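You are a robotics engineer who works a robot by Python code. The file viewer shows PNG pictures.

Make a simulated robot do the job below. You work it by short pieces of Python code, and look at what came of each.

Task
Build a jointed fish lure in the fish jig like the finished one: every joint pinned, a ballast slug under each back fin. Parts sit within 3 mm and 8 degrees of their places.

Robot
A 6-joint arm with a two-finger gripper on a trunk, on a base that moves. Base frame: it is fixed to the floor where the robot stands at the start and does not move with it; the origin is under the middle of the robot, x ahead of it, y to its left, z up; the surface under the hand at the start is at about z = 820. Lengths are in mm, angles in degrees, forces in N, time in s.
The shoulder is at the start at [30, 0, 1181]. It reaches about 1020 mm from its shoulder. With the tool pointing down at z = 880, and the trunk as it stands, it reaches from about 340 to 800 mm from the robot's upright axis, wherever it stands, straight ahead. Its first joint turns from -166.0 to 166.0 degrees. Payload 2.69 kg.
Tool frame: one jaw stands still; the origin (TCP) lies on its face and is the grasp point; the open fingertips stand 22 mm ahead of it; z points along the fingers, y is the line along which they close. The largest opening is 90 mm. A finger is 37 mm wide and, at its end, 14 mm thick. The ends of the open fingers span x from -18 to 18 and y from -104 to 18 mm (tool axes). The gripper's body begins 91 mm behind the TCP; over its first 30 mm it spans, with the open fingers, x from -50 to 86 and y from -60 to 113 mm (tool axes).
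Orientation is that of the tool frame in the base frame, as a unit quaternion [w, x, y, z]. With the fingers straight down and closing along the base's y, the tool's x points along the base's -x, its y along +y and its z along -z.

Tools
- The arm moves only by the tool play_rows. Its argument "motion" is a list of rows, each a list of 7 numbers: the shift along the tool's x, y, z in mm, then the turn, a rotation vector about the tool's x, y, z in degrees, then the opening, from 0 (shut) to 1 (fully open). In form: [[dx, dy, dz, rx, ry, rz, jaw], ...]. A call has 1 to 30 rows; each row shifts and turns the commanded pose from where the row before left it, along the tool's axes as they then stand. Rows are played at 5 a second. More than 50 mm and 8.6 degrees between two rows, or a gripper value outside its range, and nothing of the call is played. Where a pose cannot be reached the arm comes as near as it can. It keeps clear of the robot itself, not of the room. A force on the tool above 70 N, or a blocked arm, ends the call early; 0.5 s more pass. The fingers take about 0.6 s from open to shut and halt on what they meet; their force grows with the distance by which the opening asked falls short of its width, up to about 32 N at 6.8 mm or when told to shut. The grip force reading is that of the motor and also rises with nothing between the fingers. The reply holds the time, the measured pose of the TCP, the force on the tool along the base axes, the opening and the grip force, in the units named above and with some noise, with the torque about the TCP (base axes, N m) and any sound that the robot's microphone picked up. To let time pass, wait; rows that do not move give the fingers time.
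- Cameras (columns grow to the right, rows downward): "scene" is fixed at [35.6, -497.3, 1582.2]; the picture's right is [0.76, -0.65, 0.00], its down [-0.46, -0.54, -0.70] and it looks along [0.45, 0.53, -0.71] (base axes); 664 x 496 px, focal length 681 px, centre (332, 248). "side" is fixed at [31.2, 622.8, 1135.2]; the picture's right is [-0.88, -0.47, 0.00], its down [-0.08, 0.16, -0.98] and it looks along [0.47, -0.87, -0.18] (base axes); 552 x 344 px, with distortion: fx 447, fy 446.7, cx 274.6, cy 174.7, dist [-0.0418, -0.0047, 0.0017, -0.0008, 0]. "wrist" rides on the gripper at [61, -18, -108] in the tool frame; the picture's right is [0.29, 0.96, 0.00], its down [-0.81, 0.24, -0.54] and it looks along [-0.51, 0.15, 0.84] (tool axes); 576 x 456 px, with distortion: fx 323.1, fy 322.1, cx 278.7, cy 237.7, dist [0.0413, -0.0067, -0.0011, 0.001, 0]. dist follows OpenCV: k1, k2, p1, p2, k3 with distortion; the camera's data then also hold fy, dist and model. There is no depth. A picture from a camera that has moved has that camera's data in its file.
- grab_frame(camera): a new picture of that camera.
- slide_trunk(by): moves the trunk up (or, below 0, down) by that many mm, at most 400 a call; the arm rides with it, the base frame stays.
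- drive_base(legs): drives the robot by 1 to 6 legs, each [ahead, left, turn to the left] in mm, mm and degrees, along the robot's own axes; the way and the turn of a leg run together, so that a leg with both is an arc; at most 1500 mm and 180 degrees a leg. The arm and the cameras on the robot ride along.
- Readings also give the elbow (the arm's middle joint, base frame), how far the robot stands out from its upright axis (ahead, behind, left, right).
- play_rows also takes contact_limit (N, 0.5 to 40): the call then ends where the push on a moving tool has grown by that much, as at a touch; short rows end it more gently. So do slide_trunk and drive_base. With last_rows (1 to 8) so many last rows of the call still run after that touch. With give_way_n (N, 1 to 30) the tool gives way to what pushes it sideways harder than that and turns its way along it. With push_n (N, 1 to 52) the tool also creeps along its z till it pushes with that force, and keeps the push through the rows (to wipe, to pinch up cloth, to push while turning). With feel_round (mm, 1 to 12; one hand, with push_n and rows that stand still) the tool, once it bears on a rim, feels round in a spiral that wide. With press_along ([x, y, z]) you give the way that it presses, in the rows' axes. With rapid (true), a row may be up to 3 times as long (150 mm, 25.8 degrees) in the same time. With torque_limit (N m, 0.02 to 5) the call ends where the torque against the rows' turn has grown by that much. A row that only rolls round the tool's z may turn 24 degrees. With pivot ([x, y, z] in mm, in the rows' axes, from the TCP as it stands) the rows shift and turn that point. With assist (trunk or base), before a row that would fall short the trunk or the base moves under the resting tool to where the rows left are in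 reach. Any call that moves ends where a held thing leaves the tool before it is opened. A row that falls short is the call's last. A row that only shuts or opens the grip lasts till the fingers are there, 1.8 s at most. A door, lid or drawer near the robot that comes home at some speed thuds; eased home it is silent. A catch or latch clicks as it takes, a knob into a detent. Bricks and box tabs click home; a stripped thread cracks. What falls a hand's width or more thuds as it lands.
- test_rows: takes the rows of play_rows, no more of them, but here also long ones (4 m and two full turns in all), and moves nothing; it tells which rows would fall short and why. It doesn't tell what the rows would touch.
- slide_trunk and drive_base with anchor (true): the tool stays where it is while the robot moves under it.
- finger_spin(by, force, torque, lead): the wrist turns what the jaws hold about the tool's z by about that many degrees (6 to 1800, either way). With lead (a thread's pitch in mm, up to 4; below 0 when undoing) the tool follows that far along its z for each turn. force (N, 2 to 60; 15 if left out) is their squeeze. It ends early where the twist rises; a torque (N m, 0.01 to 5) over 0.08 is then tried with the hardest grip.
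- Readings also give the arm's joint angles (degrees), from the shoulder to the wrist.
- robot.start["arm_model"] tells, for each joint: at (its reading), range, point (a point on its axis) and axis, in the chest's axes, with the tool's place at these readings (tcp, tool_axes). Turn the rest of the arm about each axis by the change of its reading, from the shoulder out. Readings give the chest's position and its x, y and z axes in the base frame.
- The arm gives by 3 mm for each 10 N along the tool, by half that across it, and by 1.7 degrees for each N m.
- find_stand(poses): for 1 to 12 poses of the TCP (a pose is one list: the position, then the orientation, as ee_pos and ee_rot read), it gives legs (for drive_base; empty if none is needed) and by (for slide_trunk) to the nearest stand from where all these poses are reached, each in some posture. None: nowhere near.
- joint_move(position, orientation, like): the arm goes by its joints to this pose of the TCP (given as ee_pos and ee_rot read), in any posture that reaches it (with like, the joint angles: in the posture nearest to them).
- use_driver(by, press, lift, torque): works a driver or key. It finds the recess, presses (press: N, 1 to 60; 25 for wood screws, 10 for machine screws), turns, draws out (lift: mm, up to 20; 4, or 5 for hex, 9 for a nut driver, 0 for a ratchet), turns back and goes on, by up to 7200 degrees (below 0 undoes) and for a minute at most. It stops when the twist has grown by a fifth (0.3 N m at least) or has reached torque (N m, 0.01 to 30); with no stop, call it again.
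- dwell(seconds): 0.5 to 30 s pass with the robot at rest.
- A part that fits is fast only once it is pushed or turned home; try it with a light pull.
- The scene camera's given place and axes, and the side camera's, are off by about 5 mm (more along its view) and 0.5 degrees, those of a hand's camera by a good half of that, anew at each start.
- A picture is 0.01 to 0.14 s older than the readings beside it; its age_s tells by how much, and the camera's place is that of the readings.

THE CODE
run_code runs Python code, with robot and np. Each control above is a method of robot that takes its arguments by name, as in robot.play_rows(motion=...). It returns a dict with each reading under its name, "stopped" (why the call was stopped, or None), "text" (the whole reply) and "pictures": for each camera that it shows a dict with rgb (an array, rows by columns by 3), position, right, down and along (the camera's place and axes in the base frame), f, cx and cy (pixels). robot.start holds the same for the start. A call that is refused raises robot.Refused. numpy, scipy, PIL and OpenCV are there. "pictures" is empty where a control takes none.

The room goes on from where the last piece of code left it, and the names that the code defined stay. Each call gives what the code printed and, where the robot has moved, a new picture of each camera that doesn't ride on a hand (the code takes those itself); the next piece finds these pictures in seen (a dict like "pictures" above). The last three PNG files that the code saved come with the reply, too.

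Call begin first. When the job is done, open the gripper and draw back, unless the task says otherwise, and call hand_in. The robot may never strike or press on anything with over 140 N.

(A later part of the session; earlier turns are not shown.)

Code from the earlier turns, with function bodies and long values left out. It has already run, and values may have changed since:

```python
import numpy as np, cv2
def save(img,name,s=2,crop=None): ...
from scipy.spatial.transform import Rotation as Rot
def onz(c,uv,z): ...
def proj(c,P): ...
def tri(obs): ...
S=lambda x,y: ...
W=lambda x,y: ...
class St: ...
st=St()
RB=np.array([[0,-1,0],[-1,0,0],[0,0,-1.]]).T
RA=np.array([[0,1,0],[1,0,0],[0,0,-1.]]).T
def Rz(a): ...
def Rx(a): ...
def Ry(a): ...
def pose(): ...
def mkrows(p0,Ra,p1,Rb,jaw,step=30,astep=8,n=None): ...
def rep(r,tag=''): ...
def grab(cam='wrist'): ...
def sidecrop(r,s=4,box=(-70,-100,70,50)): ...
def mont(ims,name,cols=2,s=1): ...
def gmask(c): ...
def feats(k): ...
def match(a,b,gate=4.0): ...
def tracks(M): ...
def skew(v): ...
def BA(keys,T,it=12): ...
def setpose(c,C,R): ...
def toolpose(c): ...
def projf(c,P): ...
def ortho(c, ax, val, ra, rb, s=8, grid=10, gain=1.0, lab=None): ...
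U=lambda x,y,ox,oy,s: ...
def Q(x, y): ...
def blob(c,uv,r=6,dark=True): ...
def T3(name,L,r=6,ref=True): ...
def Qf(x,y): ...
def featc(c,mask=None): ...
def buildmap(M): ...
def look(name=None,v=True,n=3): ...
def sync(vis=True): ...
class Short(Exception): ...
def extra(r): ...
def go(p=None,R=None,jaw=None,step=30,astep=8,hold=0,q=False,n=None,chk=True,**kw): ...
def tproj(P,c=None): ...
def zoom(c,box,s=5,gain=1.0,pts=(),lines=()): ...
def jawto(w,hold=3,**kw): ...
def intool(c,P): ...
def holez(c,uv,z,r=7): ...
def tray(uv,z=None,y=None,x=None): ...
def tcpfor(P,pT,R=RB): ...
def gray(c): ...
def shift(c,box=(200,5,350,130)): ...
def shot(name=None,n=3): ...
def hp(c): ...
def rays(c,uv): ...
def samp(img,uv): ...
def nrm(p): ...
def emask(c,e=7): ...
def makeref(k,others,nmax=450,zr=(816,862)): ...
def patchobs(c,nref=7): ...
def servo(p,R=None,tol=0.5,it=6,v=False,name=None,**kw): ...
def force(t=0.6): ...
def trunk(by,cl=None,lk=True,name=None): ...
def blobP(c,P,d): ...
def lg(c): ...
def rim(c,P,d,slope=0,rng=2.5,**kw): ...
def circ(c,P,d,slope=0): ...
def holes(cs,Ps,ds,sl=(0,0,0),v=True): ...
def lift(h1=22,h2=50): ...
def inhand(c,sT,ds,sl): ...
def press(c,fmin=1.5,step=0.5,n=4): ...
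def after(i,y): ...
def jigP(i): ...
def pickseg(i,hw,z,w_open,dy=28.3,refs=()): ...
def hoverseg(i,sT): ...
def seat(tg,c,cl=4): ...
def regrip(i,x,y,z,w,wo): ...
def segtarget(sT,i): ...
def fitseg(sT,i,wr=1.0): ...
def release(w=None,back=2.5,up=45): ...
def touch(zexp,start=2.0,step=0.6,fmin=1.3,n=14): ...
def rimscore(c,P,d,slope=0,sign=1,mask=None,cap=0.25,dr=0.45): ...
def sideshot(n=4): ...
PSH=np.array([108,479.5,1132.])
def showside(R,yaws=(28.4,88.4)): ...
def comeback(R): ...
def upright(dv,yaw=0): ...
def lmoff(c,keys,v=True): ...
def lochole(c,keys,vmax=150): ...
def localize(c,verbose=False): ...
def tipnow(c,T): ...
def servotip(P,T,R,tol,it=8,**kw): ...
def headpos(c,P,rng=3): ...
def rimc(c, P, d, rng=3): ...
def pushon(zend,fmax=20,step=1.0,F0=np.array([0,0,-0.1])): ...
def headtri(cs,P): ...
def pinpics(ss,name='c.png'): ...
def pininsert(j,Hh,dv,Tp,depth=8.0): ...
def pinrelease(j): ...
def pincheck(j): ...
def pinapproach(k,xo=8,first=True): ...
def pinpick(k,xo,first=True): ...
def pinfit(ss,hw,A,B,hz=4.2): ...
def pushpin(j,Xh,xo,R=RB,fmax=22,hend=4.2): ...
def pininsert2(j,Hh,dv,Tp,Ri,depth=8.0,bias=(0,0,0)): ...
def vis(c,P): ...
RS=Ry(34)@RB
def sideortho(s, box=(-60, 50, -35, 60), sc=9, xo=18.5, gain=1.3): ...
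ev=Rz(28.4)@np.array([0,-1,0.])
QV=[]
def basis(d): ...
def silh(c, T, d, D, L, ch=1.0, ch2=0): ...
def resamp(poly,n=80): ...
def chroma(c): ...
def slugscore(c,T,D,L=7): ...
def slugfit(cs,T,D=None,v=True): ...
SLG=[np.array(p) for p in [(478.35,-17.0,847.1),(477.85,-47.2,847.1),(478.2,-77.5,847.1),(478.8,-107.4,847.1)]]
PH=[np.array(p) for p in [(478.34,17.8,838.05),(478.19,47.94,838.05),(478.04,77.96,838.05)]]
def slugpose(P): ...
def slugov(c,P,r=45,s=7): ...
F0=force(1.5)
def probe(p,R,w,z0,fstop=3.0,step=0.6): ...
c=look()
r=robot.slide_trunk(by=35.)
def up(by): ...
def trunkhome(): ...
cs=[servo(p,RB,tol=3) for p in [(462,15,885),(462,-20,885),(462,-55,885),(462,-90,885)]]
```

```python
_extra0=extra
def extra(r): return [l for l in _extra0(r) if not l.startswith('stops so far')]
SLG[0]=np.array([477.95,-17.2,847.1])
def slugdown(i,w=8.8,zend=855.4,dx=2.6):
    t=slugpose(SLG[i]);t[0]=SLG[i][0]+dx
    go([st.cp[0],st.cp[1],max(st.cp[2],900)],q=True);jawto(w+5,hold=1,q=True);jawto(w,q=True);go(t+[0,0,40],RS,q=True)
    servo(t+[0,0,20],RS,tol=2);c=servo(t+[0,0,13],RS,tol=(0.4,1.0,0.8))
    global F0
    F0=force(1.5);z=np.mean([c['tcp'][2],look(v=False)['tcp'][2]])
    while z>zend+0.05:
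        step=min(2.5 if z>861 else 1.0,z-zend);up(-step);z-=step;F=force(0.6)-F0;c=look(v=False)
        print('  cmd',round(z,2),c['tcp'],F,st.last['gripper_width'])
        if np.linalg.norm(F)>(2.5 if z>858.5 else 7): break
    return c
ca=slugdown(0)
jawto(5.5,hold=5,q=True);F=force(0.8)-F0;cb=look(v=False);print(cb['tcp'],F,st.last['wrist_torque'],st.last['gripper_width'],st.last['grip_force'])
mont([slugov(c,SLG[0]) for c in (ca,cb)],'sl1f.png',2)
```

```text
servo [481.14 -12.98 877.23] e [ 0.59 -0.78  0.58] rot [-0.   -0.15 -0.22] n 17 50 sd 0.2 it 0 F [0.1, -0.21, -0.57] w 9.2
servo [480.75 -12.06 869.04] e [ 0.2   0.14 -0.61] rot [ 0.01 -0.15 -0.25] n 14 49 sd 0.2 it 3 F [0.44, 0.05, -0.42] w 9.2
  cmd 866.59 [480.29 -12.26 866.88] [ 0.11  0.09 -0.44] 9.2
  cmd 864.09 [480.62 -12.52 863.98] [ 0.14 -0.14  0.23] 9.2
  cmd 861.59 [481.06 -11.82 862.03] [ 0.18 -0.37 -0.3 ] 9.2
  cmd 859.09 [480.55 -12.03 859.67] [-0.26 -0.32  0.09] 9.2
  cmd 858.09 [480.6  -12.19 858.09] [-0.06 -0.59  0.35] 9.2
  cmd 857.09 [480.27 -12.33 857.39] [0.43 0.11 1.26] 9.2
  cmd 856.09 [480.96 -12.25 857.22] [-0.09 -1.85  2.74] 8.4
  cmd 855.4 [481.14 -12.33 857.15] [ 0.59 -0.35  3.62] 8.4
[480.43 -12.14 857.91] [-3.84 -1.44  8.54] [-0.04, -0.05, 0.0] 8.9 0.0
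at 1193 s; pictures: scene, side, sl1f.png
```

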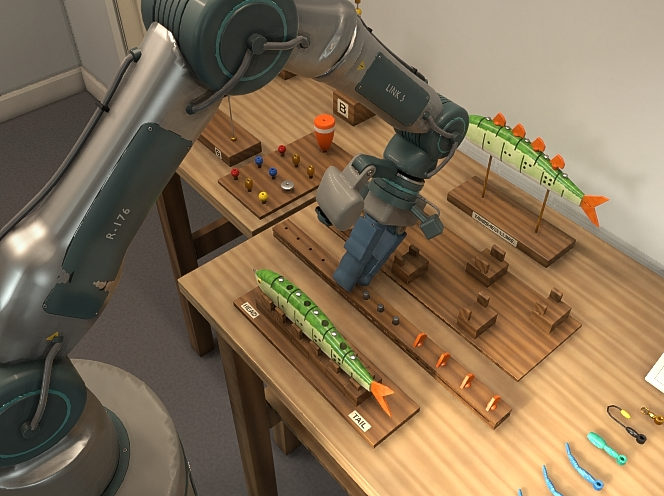

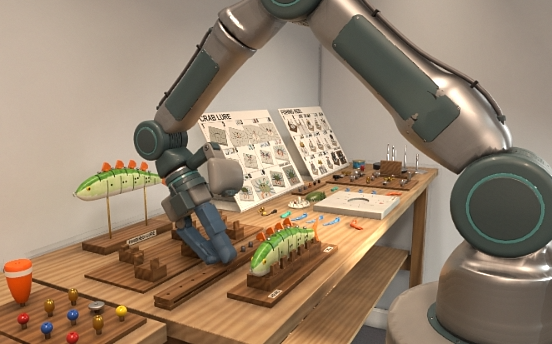

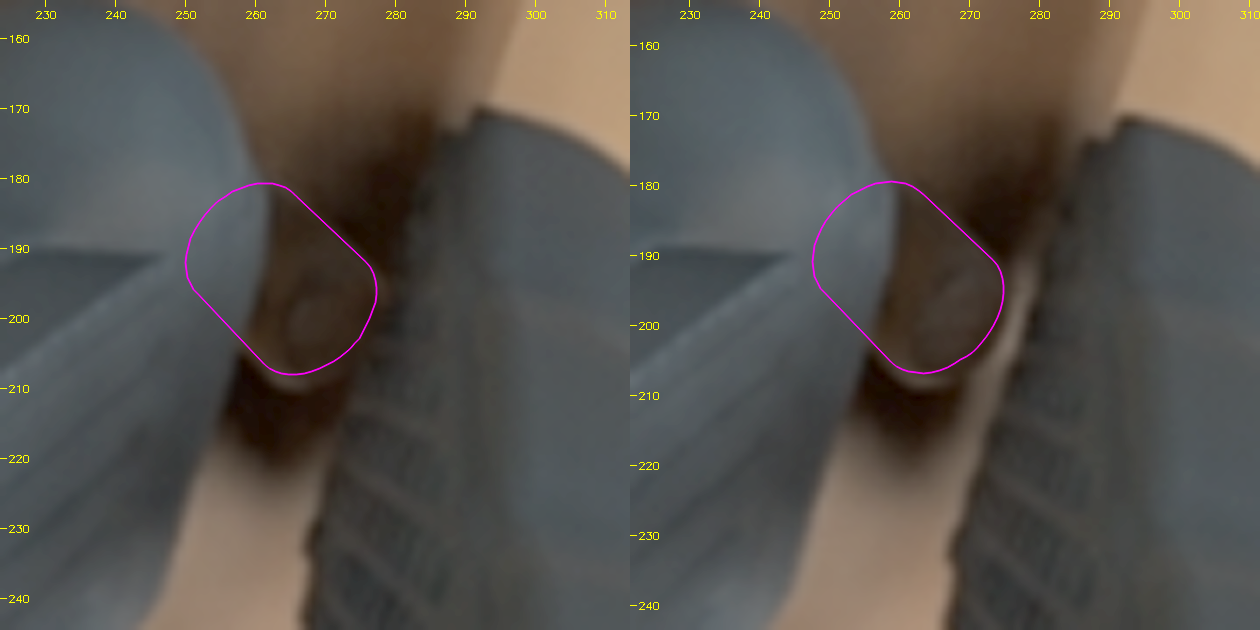

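```python
print(force(0.6)-F0,st.last['gripper_width'])
jawto(5.4,hold=5,q=True);F=force(0.8)-F0;cb=look(v=False);print(cb['tcp'],F,st.last['wrist_torque'],st.last['gripper_width'],st.last['grip_force'],extra(st.last))
mont([slugov(c,SLG[0]) for c in (ca,cb)],'sl1g.png',2)
```

```text
[-3.48 -1.54  8.41] 9.9
[480.49 -12.13 858.05] [-2.94 -1.54  8.83] [-0.09, 0.0, -0.01] 9.6 0.1 []
at 1197 s; pictures: scene, side, sl1g.png
```

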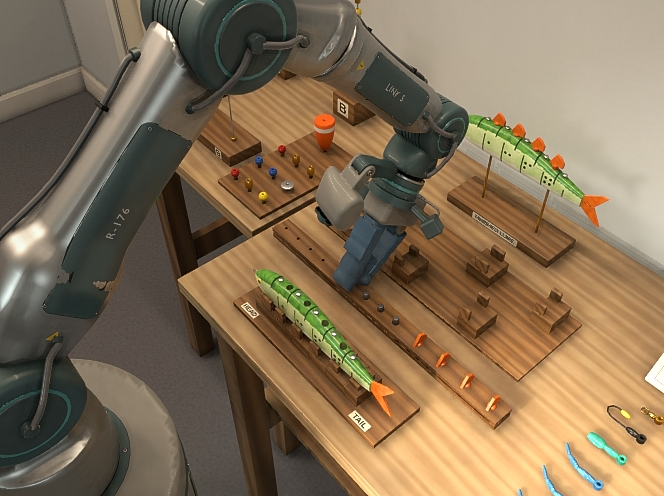

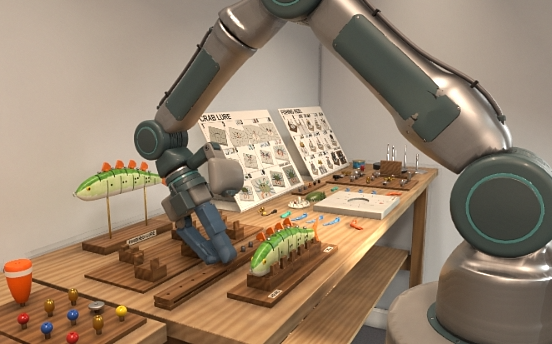

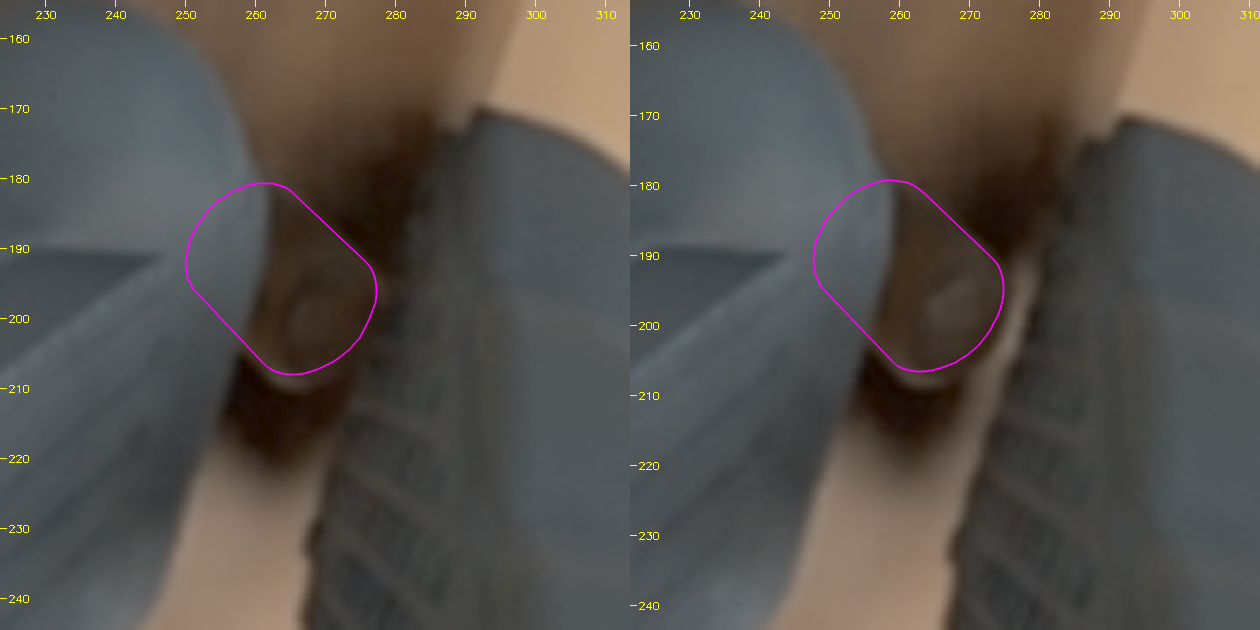

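```python
up(10);print(force(1.0)-F0,st.last['gripper_width']);up(10);sync();trunkhome()
def slugdown(i,w=11,zend=855.4,dx=2.6):
    t=slugpose(SLG[i]);t[0]=SLG[i][0]+dx
    go([st.cp[0],st.cp[1],max(st.cp[2],890)],q=True);jawto(w+6,hold=2,q=True);jawto(w,q=True);go(t+[0,0,33],RS,q=True)
    servo(t+[0,0,20],RS,tol=2);c=servo(t+[0,0,15],RS,tol=(0.4,1.0,0.8))
    global F0
    F0=force(1.5);z=np.mean([c['tcp'][2],look(v=False)['tcp'][2]])
    while z>zend+0.05:
        step=min(3 if z>863 else 1.5,z-zend);up(-step);z-=step;F=force(0.6)-F0;c=look(v=False)
        print('  cmd',round(z,2),c['tcp'],F,st.last['gripper_width'])
        if np.linalg.norm(F)>(2.5 if z>860.5 else 11): break
    return c
ca=slugdown(0)
jawto(5.4,hold=5,q=True);F=force(0.8)-F0;cb=look(v=False);print(cb['tcp'],F,st.last['wrist_torque'],st.last['gripper_width'],st.last['grip_force'])
mont([slugov(c,SLG[0]) for c in (ca,cb)],'sl1h.png',2)
```

```text
[ 0.09 -0.03  0.03] 5.0
servo [479.89 -13.   876.82] e [-0.66 -0.8   0.17] rot [ 0.   -0.44 -0.12] n 15 49 sd 0.2 it 0 F [-0.28, 0.31, -0.26] w 10.6
servo [480.55 -12.63 872.33] e [-0.   -0.43  0.68] rot [ 0.02 -0.54 -0.18] n 13 50 sd 0.2 it 2 F [-0.02, -0.34, 0.28] w 10.6
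  cmd 869.3 [481.2  -12.74 869.13] [-0.4   0.47  0.19] 10.6
  cmd 866.3 [480.65 -12.27 866.07] [-0.36  0.31  0.39] 10.6
  cmd 863.3 [480.88 -12.54 863.42] [-0.16 -0.04  0.09] 10.6
  cmd 860.3 [481.18 -12.03 860.28] [-0.32  0.07 -0.15] 10.6
  cmd 858.8 [480.55 -12.12 859.08] [-0.16  0.41 -0.28] 10.6
  cmd 857.3 [481.06 -12.37 858.  ] [-0.54  0.79  3.36] 10.1
  cmd 855.8 [481.62 -12.37 857.57] [-0.34  0.95  5.88] 9.0
  cmd 855.4 [481.79 -12.42 857.71] [-0.56  0.8   5.75] 9.0
[481.15 -12.84 857.39] [-0.86 -0.16  5.27] [-0.02, 0.08, 0.0] 3.1 2.4
at 1222 s; pictures: scene, side, sl1h.png
```

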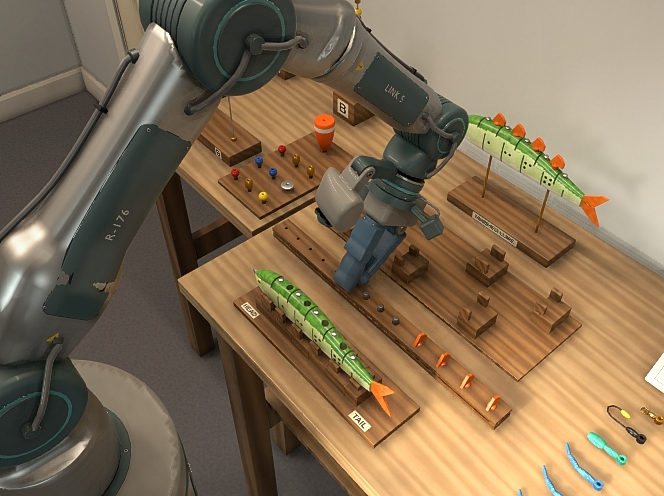

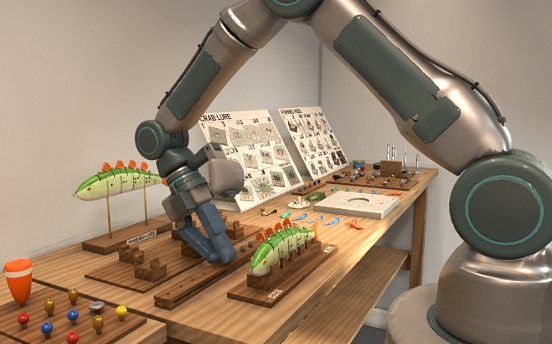

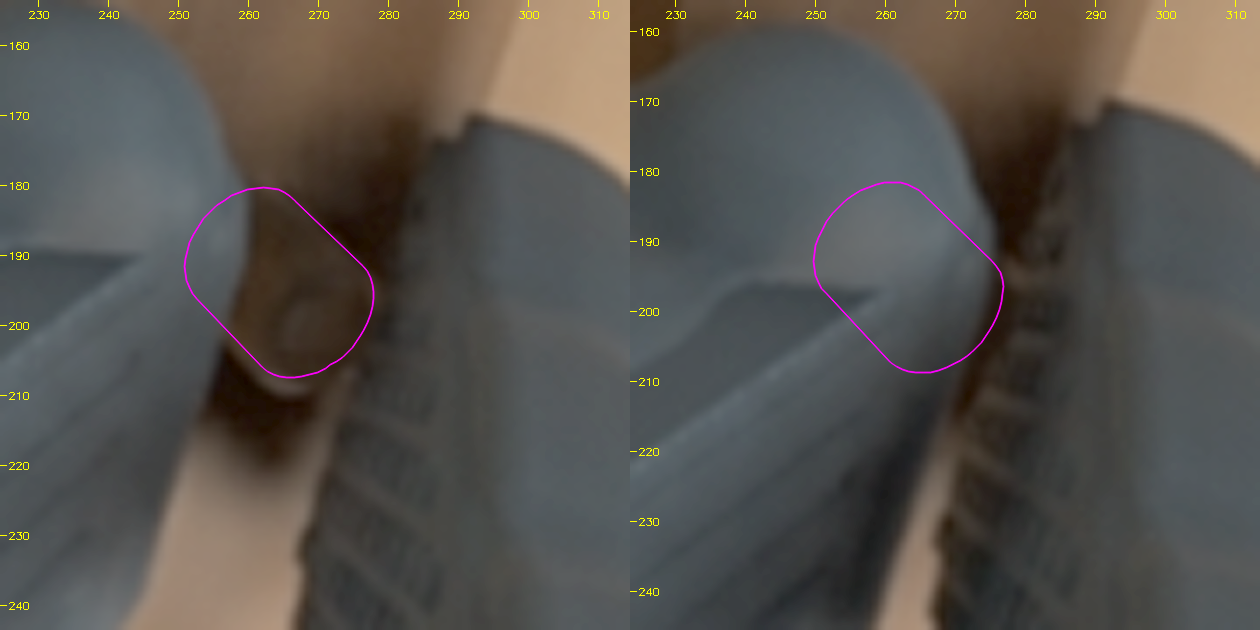

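```python
up(8);print(force(0.8)-F0,st.last['gripper_width']);up(25);sync();trunkhome()
jawto(40,q=True);c=servo(slugpose(SLG[0])+[0,0,30],RS,tol=3);im0=slugov(c,SLG[0])
jawto(5.5,q=True)
go([st.cp[0],st.cp[1],1000],q=True);go([400,150,1110],RB,q=True);go([290,300,1140],q=True);go([190,430,1140],Rz(28.4)@RB,q=True)
PS2=PSH+ev*40+[0,0,-40]
GS={}
for a in (28.4,73.4,118.4):
    go(PS2,Rz(a)@RB,hold=3,q=True);GS[a]=sideshot();print(a,st.last['joint angles'])
def toolortho(s,ax,val,ra,rb,sc=7,gain=1.4):
    a=np.arange(ra[0],ra[1],1/sc);b=np.arange(rb[0],rb[1],1/sc);A,B=np.meshgrid(a,b);Cc=np.full_like(A,val)
    P={'x':np.stack([Cc,A,B],-1),'y':np.stack([A,Cc,B],-1)}[ax]
    uv=proj(s,(s['tcp']+P.reshape(-1,3)@s['tR'].T)).reshape(A.shape+(2,)).astype(np.float32)
    im=cv2.remap(s['rgb'],uv[...,0],uv[...,1],cv2.INTER_CUBIC);im=np.clip(255*(im/255.)**(1/gain),0,255).astype(np.uint8);ov=im.copy()
    for g in range(int(np.ceil(ra[0]/10)*10),ra[1],10):
        x=int((g-ra[0])*sc);cv2.line(ov,(x,0),(x,len(b)),(0,255,255),1);cv2.putText(im,str(g),(x+2,12),0,0.4,(255,255,0),1)
    for g in range(int(np.ceil(rb[0]/10)*10),rb[1],10):
        y=int((g-rb[0])*sc);cv2.line(ov,(0,y),(len(a),y),(0,255,255),1);cv2.putText(im,str(g),(2,y-2),0,0.4,(255,255,0),1)
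    return cv2.addWeighted(im,0.75,ov,0.25,0)
mont([toolortho(GS[28.4],'x',-15,(-70,40),(-90,30)),toolortho(GS[118.4],'y',-20,(-55,55),(-90,30))],'gs1.png',2)
mont([GS[73.4]['rgb'],cv2.resize(im0,(344,344))],'gs2.png',2,s=2)
```

```text
[0.03 0.63 0.08] 5.0
servo [479.74 -12.59 887.59] e [-0.81 -0.39  0.94] rot [-0.    0.14  0.11] n 30 58 sd 0.18 it 0 F [0.07, 0.12, -0.32] w 39.4
28.4 [-77.8, 6.6, 0.0, 103.2, 0.2, 70.2, -40.7]
73.4 [-77.8, 6.6, 0.0, 103.0, 0.3, 70.5, -85.8]
118.4 [-77.7, 6.5, 0.0, 103.1, 0.2, 70.4, -130.8]
at 1243 s; pictures: scene, side, gs1.png
```

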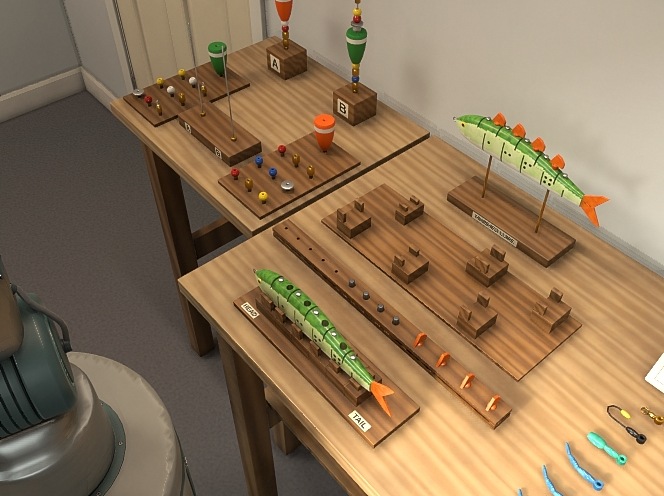

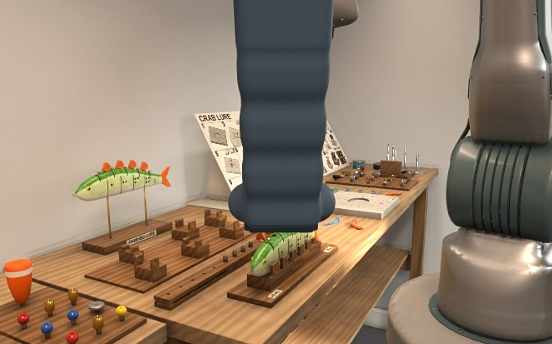

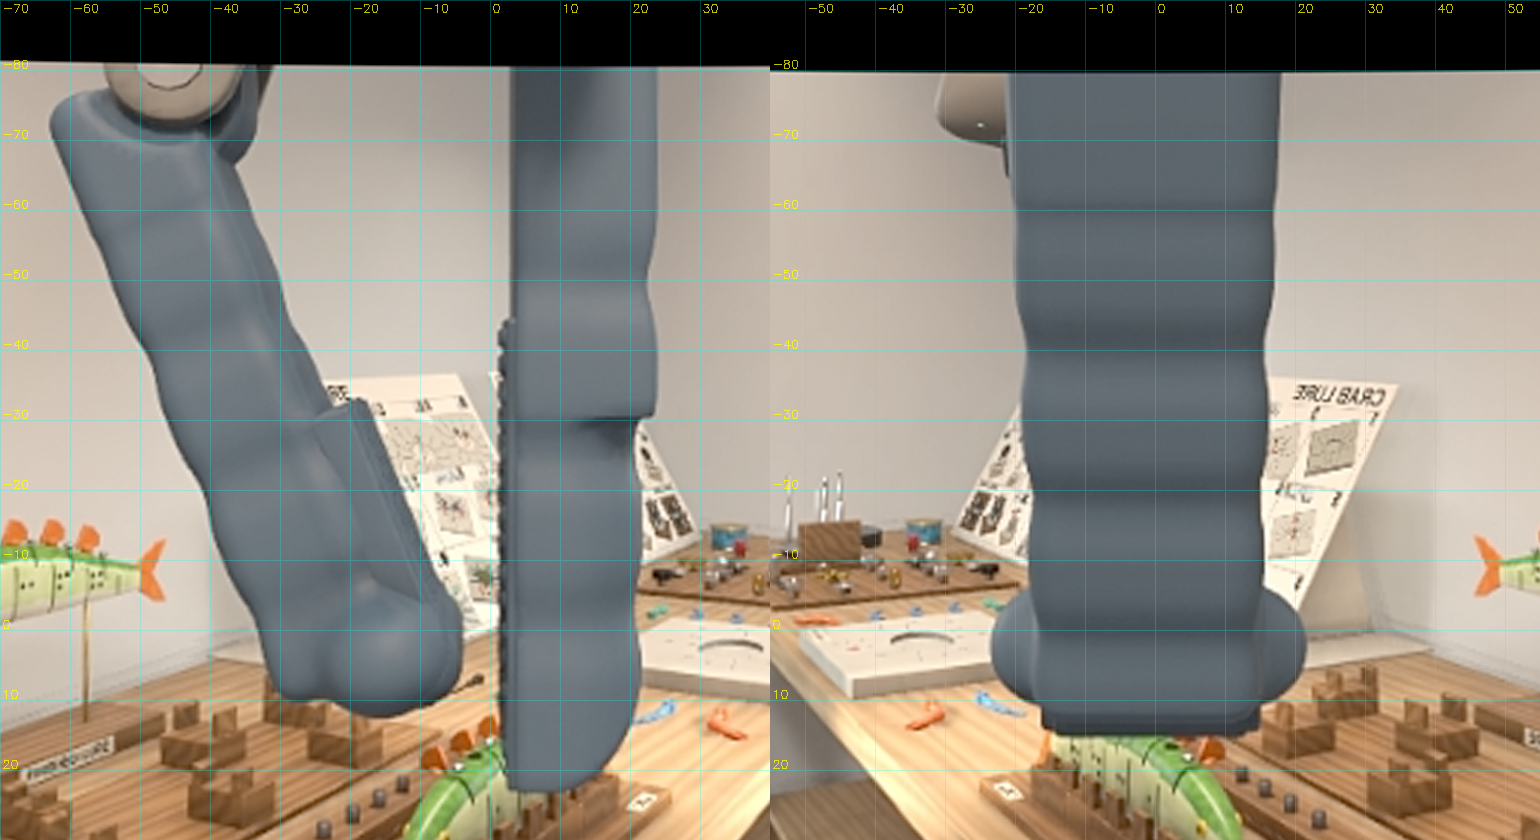

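```python
PS3=np.array([31.2,622.8,0])+ev*400+[0,0,985]
GB={}
go(PS3+[0,0,100],q=True)
for a in (118.4,28.4,-61.6):
    go(PS3,Rz(a)@RB,hold=3,q=True);GB[a]=sideshot();print(a,st.last['joint angles'])
mont([toolortho(GB[28.4],'x',0,(-110,150),(-300,30),sc=3),toolortho(GB[118.4],'y',0,(-110,130),(-300,30),sc=3)],'gb1.png',2)
mont([toolortho(GB[-61.6],'y',0,(-110,130),(-300,30),sc=3)],'gb2.png',1)
```

```text
118.4 [-54.6, -3.7, 0.0, 132.9, 0.2, 51.0, -153.9]
28.4 [-54.8, -3.6, 0.0, 132.7, 0.2, 51.0, -63.8]
-61.6 [-54.5, -3.5, 0.0, 132.5, 0.5, 51.2, 25.7]
at 1253 s; pictures: scene, side, gb1.png, gb2.png
```

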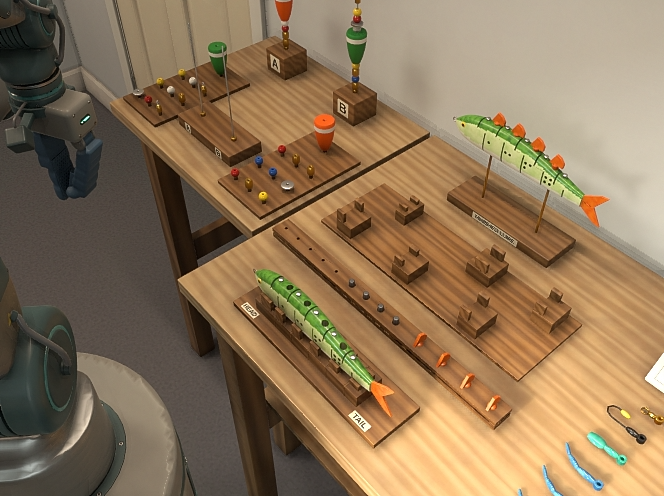

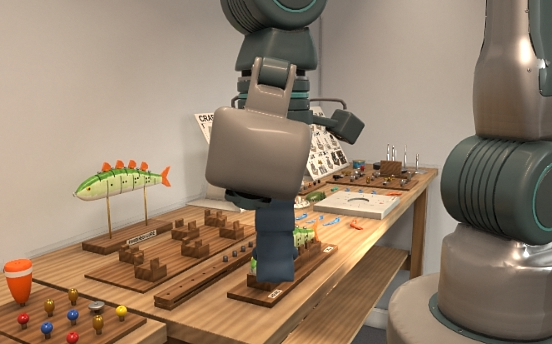

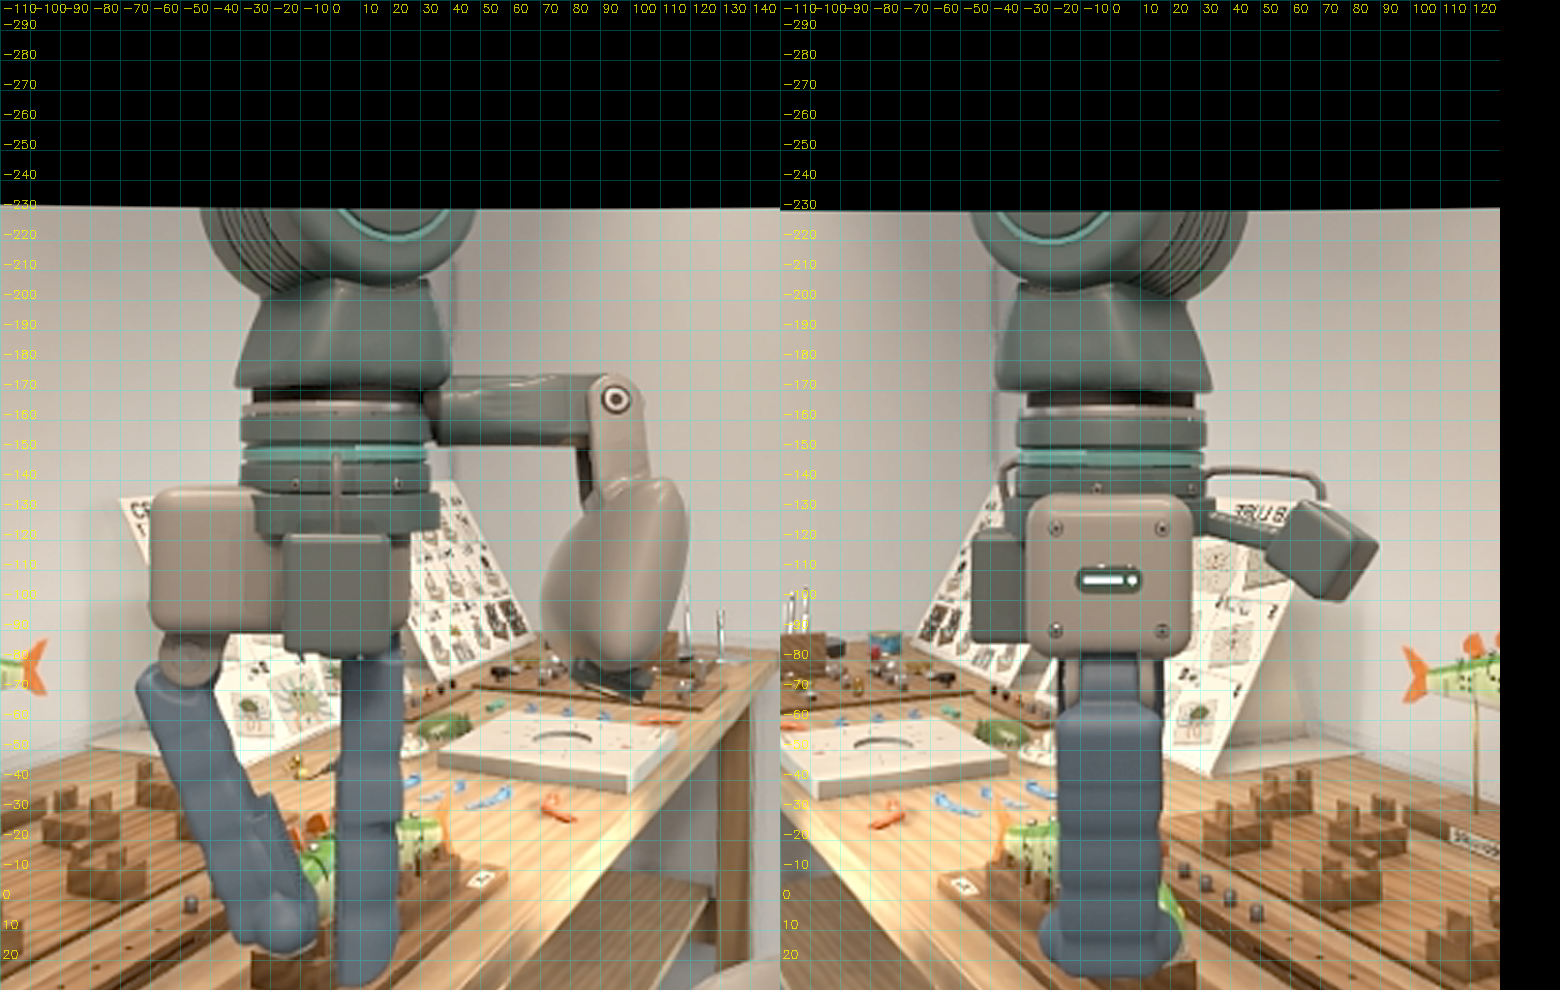

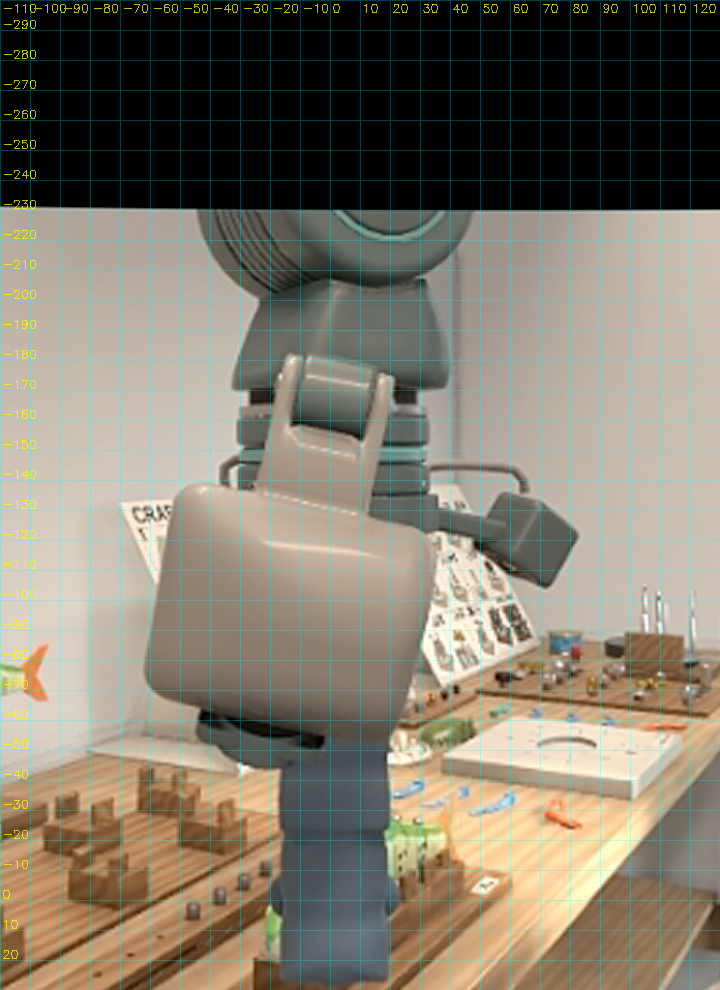

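```python
go(PS3+[0,0,100],RB,q=True);go([380,60,1060],q=True);jawto(30,q=True);go([443,65,920],RB,q=True)
def probe(p,R,z0,fstop=2.5,step=0.7,start=4,n=16):
    go([p[0],p[1],z0+start+8],R,q=True,contact_limit=4);c=servo([p[0],p[1],z0+start],R,tol=(1.2,2,1.5),contact_limit=4);F0=force(1.0);T0=np.array(st.last['wrist_torque']);rec=[];d=0
    for i in range(n):
        up(-step);d+=step;F=force(0.6)-F0;c=look(v=False);rec.append((c['tcp'][2],F[2],F[0],st.last['gripper_width'],c['tcp'][0]))
        if np.linalg.norm(F)>fstop: break
    print(np.round(rec[-4:],2).tolist(),'g',(c['tR'].T@[0,0,-1]).round(3),'T',np.array(st.last['wrist_torque'])-T0);up(d);return c
cP=[]
for pit,z0 in [(0,856),(35,862),(50,863)]:
    print(pit);go(st.cp+[0,0,25],q=True);go(R=Rx(-pit)@RB,q=True);cP.append(probe([443,70],Rx(-pit)@RB,z0))
go(st.cp+[0,0,30],q=True)
mont([c['rgb'] for c in cP],'pp1.png',3)
```

```text
0
servo [442.16  69.91 861.11] e [-0.84 -0.09  1.11] rot [ 0.02  0.12 -0.01] n 34 53 sd 0.14 it 0 F [0.07, 0.28, 0.42] w 30.4
[[856.48, -0.25, 0.28, 30.4, 442.27], [855.25, -0.69, -0.24, 30.4, 442.43], [854.9, -0.37, 0.07, 30.4, 442.01], [854.68, 2.49, -0.55, 30.0, 442.2]] g [0. 0. 1.] T [ 0.03 -0.09  0.04]
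35
servo [442.15  69.57 866.55] e [-0.85 -0.43  0.55] rot [-0.06  0.14  0.11] n 3 24 sd 0.27 it 0 F [0.23, 0.42, -0.39] w 30.2
[[860.78, 0.52, 0.24, 30.2, 442.15], [858.72, 0.34, -0.26, 30.4, 441.8], [859.13, 1.27, 0.3, 30.4, 442.01], [859.6, 3.67, 0.63, 30.4, 442.44]] g [-0.57  0.    0.82] T [-0.01 -0.1   0.03]
50
servo [442.87  69.8  867.82] e [-0.13 -0.2   0.82] rot [ 0.18 -0.07 -0.02] n 7 19 sd 0.28 it 0 F [-0.1, -0.13, -0.26] w 30.4
[[861.6, 0.13, -0.09, 30.4, 443.3], [860.2, -0.28, -0.15, 30.4, 442.55], [860.39, 0.0, -0.39, 30.4, 442.68], [859.76, 2.68, -0.85, 30.0, 442.78]] g [-0.77  0.01  0.64] T [ 0.02 -0.15 -0.03]
at 1320 s; pictures: scene, side, pp1.png
```

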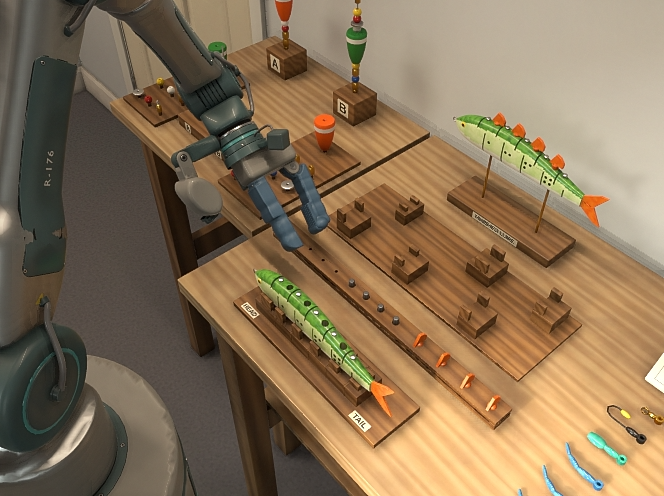

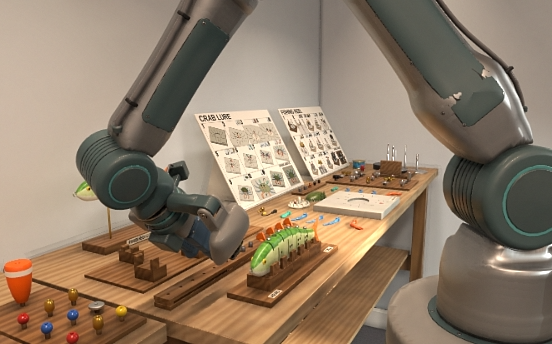

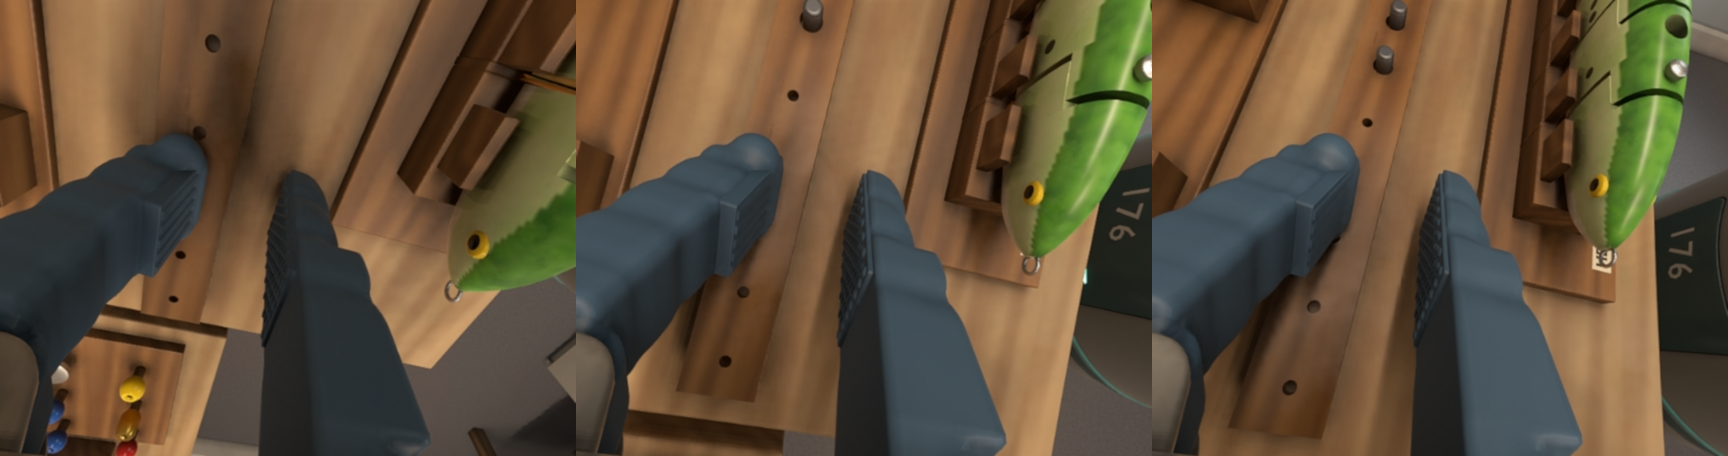

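```python
print(RA.round(2))
RA2=np.array([[0,1,0],[1,0,0],[0,0,-1.]])
def Rlow(phi=30,rho=27,yaw=0): return Rz(yaw)@Ry(-rho)@Rx(90-phi)@RA2
def capc(w): return np.array([0,-(w+7)+0.2,np.interp(w,[0,3,7,9.4,14,30],[0.9,2.2,4.0,4.8,6.4,9.75])])
def boxpts(x,y,z,n=6): return np.array(np.meshgrid(np.linspace(*x,n),np.linspace(*y,n),np.linspace(*z,n))).reshape(3,-1).T
def handpts(w):
    cc=capc(w);piv=np.array([0,-46,-82.]);a=(cc-piv);a/=np.linalg.norm(a);b=np.array([0,-a[2],a[1]])  # b outward
    mv=np.array([cc+[x,0,0]+a*s+b*t for x in (-15,0,15) for s in np.r_[np.linspace(-85,0,30)] for t in (0,4,8,12,16,19)])
    th=np.linspace(0,2*np.pi,24)
    cyl=lambda r,z0,z1:np.array([[r*np.cos(t),r*np.sin(t),z] for t in th for z in np.linspace(z0,z1,5)])
    return dict(fixed=boxpts((-18,18),(0.5,10),(-80,22),14),fixedback=boxpts((-18,18),(10,20),(-80,14),10),moving=mv,motor=boxpts((-25,25),(-62,-15),(-136,-72)),box=boxpts((-47,-24),(-16,19),(-121,-83)),
      blob=boxpts((-51,29),(68,116),(-140,-68)),cam=boxpts((50,88),(-38,2),(-132,-98)),wrist=np.vstack([cyl(38,-200,-120),cyl(58,-295,-200)]))
ENV={'table':((250,900),(-900,165),819.5),'strip':((462,494.5),(-300,155),838.05),'fins':((468,492),(-283,-146),855.5),'cradleblk':((537,680),(-270,125),851),'cradlewall':((549,680),(-260,115),868),
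 'jigbase':((335,416),(-245,70),832),'jigblk':((350,399),(-190,50),872),'fish':((360,389),(-100,62),909),'fish2':((362,386),(-150,-100),898),'tail':((365,383),(-215,-150),890)}
def clear(p,R,w,env=ENV,skip=(),lim=25):
    out=[]
    for k,pts in handpts(w).items():
        W=p+pts@R.T
        for e,(xr,yr,zt) in env.items():
            if e in skip: continue
            dx=np.maximum(np.maximum(xr[0]-W[:,0],W[:,0]-xr[1]),0);dy=np.maximum(np.maximum(yr[0]-W[:,1],W[:,1]-yr[1]),0);dz=W[:,2]-zt
            d=np.where((dx>0)|(dy>0),np.sqrt(dx**2+dy**2+np.maximum(dz,0)**2),dz).min()
            if d<lim: out.append((k,e,round(float(d),1)))
    return out
def lowpose(P,R,w,zs=838.05,gap=0.3,D=8.5):
    S=capc(w)+[-11.5,0,0];nh=R[:,1].copy();nh[2]=0;nh/=np.linalg.norm(nh)
    C=np.array([P[0],P[1],zs+7])-nh*(D/2+7+gap);t=C-R@S
    rimp=np.array([P[0],P[1],zs+8.3])+nh*D/2
    return t,R.T@(rimp-t),(t+R@[-18,0.5,22])[2]-zs
for phi,rho,yaw in [(30,27,0),(30,27,15),(27,25,20),(25,23,25)]:
    R=Rlow(phi,rho,yaw)
    for i in (0,3):
        t,rp,hc=lowpose(SLG[i],R,7.5);print(phi,rho,yaw,i,t,'rim in tool',rp,'corner h',round(hc,1),clear(t,R,7.5))
```

```text
[[ 0.  1.  0.]
 [ 1.  0.  0.]
 [ 0.  0. -1.]]
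30 27 0 0 [473.67 -15.06 862.27] rim in tool [-16.71   0.37   7.17] corner h 0.8 [('fixed', 'table', 19.3), ('fixed', 'strip', 0.8), ('fixedback', 'strip', 8.6), ('moving', 'table', 11.8), ('moving', 'strip', 0.3), ('moving', 'jigbase', 16.2), ('moving', 'jigblk', 3.5), ('moving', 'fish', 8.3), ('motor', 'jigbase', 14.9), ('motor', 'jigblk', 0.3), ('motor', 'fish', -12.1), ('motor', 'fish2', 0.6), ('motor', 'tail', 14.2), ('box', 'strip', 17.9), ('box', 'fins', 21.6), ('blob', 'cradlewall', 19.0), ('cam', 'fish', 20.3), ('wrist', 'fish', 23.4), ('wrist', 'fish2', 24.3), ('wrist', 'tail', 21.4)]
30 27 0 3 [ 474.52 -105.26  862.27] rim in tool [-16.71   0.37   7.17] corner h 0.8 [('fixed', 'table', 19.3), ('fixed', 'strip', 0.8), ('fixed', 'fins', 8.4), ('fixedback', 'strip', 8.6), ('fixedback', 'fins', 12.5), ('moving', 'table', 11.8), ('moving', 'strip', -0.3), ('moving', 'fins', 19.4), ('moving', 'jigbase', 16.6), ('moving', 'jigblk', 3.9), ('moving', 'fish2', 14.3), ('moving', 'tail', 15.2), ('motor', 'fins', 18.5), ('motor', 'jigbase', 14.9), ('motor', 'jigblk', 2.0), ('motor', 'fish2', 8.8), ('motor', 'tail', 7.0), ('box', 'strip', 17.8), ('box', 'fins', 3.9), ('blob', 'cradlewall', 18.6)]
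30 27 15 0 [473.27 -16.24 862.27] rim in tool [-16.71   0.37   7.17] corner h 0.8 [('fixed', 'table', 19.3), ('fixed', 'strip', 0.8), ('fixedback', 'strip', 8.6), ('moving', 'table', 11.8), ('moving', 'strip', -0.3), ('moving', 'jigbase', 24.3), ('moving', 'jigblk', 14.8), ('moving', 'fish', 24.1), ('motor', 'strip', 21.6), ('motor', 'jigbase', 22.6), ('motor', 'jigblk', 14.8), ('motor', 'fish', 18.5), ('motor', 'fish2', 21.7), ('box', 'strip', 17.7), ('box', 'fins', 15.3), ('blob', 'cradlewall', 16.1)]
30 27 15 3 [ 474.12 -106.44  862.27] rim in tool [-16.71   0.37   7.17] corner h 0.8 [('fixed', 'table', 19.3), ('fixed', 'strip', 0.8), ('fixed', 'fins', 8.5), ('fixedback', 'strip', 8.6), ('fixedback', 'fins', 14.1), ('moving', 'table', 11.8), ('moving', 'strip', -0.3), ('moving', 'fins', 9.1), ('moving', 'jigbase', 24.8), ('moving', 'jigblk', 15.6), ('motor', 'strip', 21.1), ('motor', 'fins', 8.7), ('motor', 'jigbase', 23.2), ('motor', 'jigblk', 15.6), ('box', 'strip', 17.7), ('box', 'fins', 0.2), ('blob', 'cradlewall', 16.1)]
27 25 20 0 [473.94 -17.05 862.09] rim in tool [-16.4    0.57   6.66] corner h 0.7 [('fixed', 'table', 19.2), ('fixed', 'strip', 0.7), ('fixedback', 'strip', 8.0), ('moving', 'table', 12.5), ('moving', 'strip', -0.1), ('moving', 'jigblk', 24.0), ('motor', 'strip', 15.5), ('motor', 'fins', 16.6), ('motor', 'jigblk', 22.9), ('box', 'strip', 13.5), ('box', 'fins', 13.1), ('box', 'cradleblk', 19.9), ('box', 'cradlewall', 23.1), ('blob', 'cradlewall', 9.6), ('wrist', 'fins', 22.2)]
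27 25 20 3 [ 474.79 -107.25  862.09] rim in tool [-16.4    0.57   6.66] corner h 0.7 [('fixed', 'table', 19.2), ('fixed', 'strip', 0.7), ('fixed', 'fins', 7.0), ('fixedback', 'strip', 8.0), ('fixedback', 'fins', 13.2), ('moving', 'table', 12.5), ('moving', 'strip', -0.1), ('moving', 'fins', 4.5), ('moving', 'jigblk', 24.8), ('motor', 'strip', 15.3), ('motor', 'fins', 1.8), ('motor', 'jigblk', 23.6), ('box', 'strip', 13.5), ('box', 'fins', 1.1), ('box', 'cradleblk', 19.3), ('box', 'cradlewall', 22.3), ('blob', 'cradlewall', 9.6), ('wrist', 'fins', 21.6)]
25 23 25 0 [474.64 -17.55 861.85] rim in tool [-16.01   0.75   6.27] corner h 0.4 [('fixed', 'table', 19.0), ('fixed', 'strip', 0.4), ('fixedback', 'strip', 7.2), ('moving', 'table', 13.1), ('moving', 'strip', 0.1), ('motor', 'strip', 10.6), ('motor', 'fins', 8.0), ('box', 'strip', 14.3), ('box', 'fins', 22.2), ('box', 'cradleblk', 11.9), ('box', 'cradlewall', 10.6), ('blob', 'cradleblk', 21.3), ('blob', 'cradlewall', 4.3), ('wrist', 'fins', 20.5), ('wrist', 'cradlewall', 21.4)]
25 23 25 3 [ 475.49 -107.75  861.85] rim in tool [-16.01   0.75   6.27] corner h 0.4 [('fixed', 'table', 19.0), ('fixed', 'strip', 0.4), ('fixed', 'fins', 6.6), ('fixedback', 'strip', 7.2), ('fixedback', 'fins', 14.6), ('moving', 'table', 13.1), ('moving', 'strip', 0.1), ('moving', 'fins', 0.3), ('motor', 'strip', 10.5), ('motor', 'fins', -3.4), ('box', 'strip', 14.9), ('box', 'fins', 7.7), ('box', 'cradleblk', 11.7), ('box', 'cradlewall', 9.9), ('blob', 'cradleblk', 21.3), ('blob', 'cradlewall', 4.3), ('wrist', 'fins', 20.1), ('wrist', 'cradlewall', 23.3)]
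at 1320 s; pictures: none, as the robot has not moved
```

```python
go([450,40,980],RB,q=True);trunkhome();go([470,-15,980],RB,q=True)
go(R=Rz(-90)@RB,q=True);print(st.last['joint angles']);go(R=RA2,q=True);print(st.last['joint angles'])
RL=Rlow(30,27,12)
rows=mkrows(st.cp,st.cR,np.array([473,-16,930.]),RL,st.jaw,30,8,None)
rows+=mkrows(np.array([473,-16,930.]),RL,np.array([473,-16,862.]),RL,st.jaw,30,8,None)
print(robot.test_rows(motion=rows)['text'])
```

```text
[2.0, 10.8, 0.0, 115.7, 0.1, 53.8, -1.8]
[1.9, 10.6, 0.0, 116.0, -0.2, 53.6, 88.3]
every row is in reach
at 1329 s; pictures: scene, side
```

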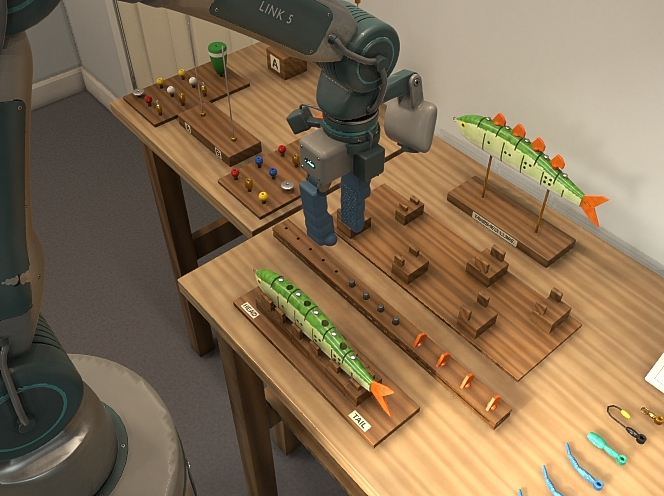

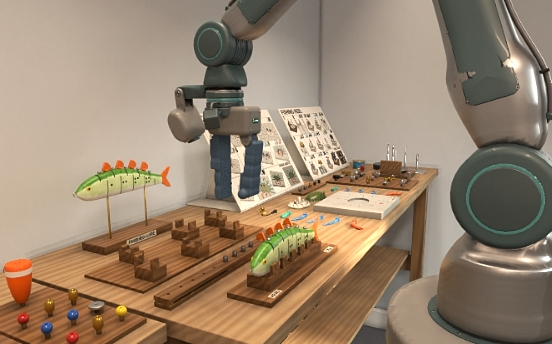

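```python
go([473,-16,960],RL,q=True,astep=6);print(st.last['joint angles'],st.last['elbow'])
c0=look();sync()
go([473,5,930],RL,q=True,contact_limit=5);c1=servo([473,5,903],RL,tol=2,contact_limit=5);print(st.last['joint angles'],st.last['elbow'])
mont([c0['rgb'],c1['rgb'],slugov(c0,SLG[1]),slugov(c1,SLG[1])],'low1.png',2)
```

```text
[27.8, 30.2, 0.0, 114.5, 55.0, 81.9, 1.3] [237.3, -109.5, 1351.1]
  loc n 164 103 112 sd [0.18 0.14 0.16] tcp [472.3  -14.02 959.83] -cp [-0.7   1.98 -0.17] rot [0.26 0.04 0.11]
servo [472.35   4.55 902.79] e [-0.65 -0.45 -0.21] rot [-0.26  0.09  0.15] n 157 152 sd 0.2 it 0 F [-0.05, -0.05, 0.06] w 30.3
[25.7, 35.7, 0.0, 116.5, 57.6, 76.3, -4.4] [272.6, -116.4, 1326.4]
at 1336 s; pictures: scene, side, low1.png
```

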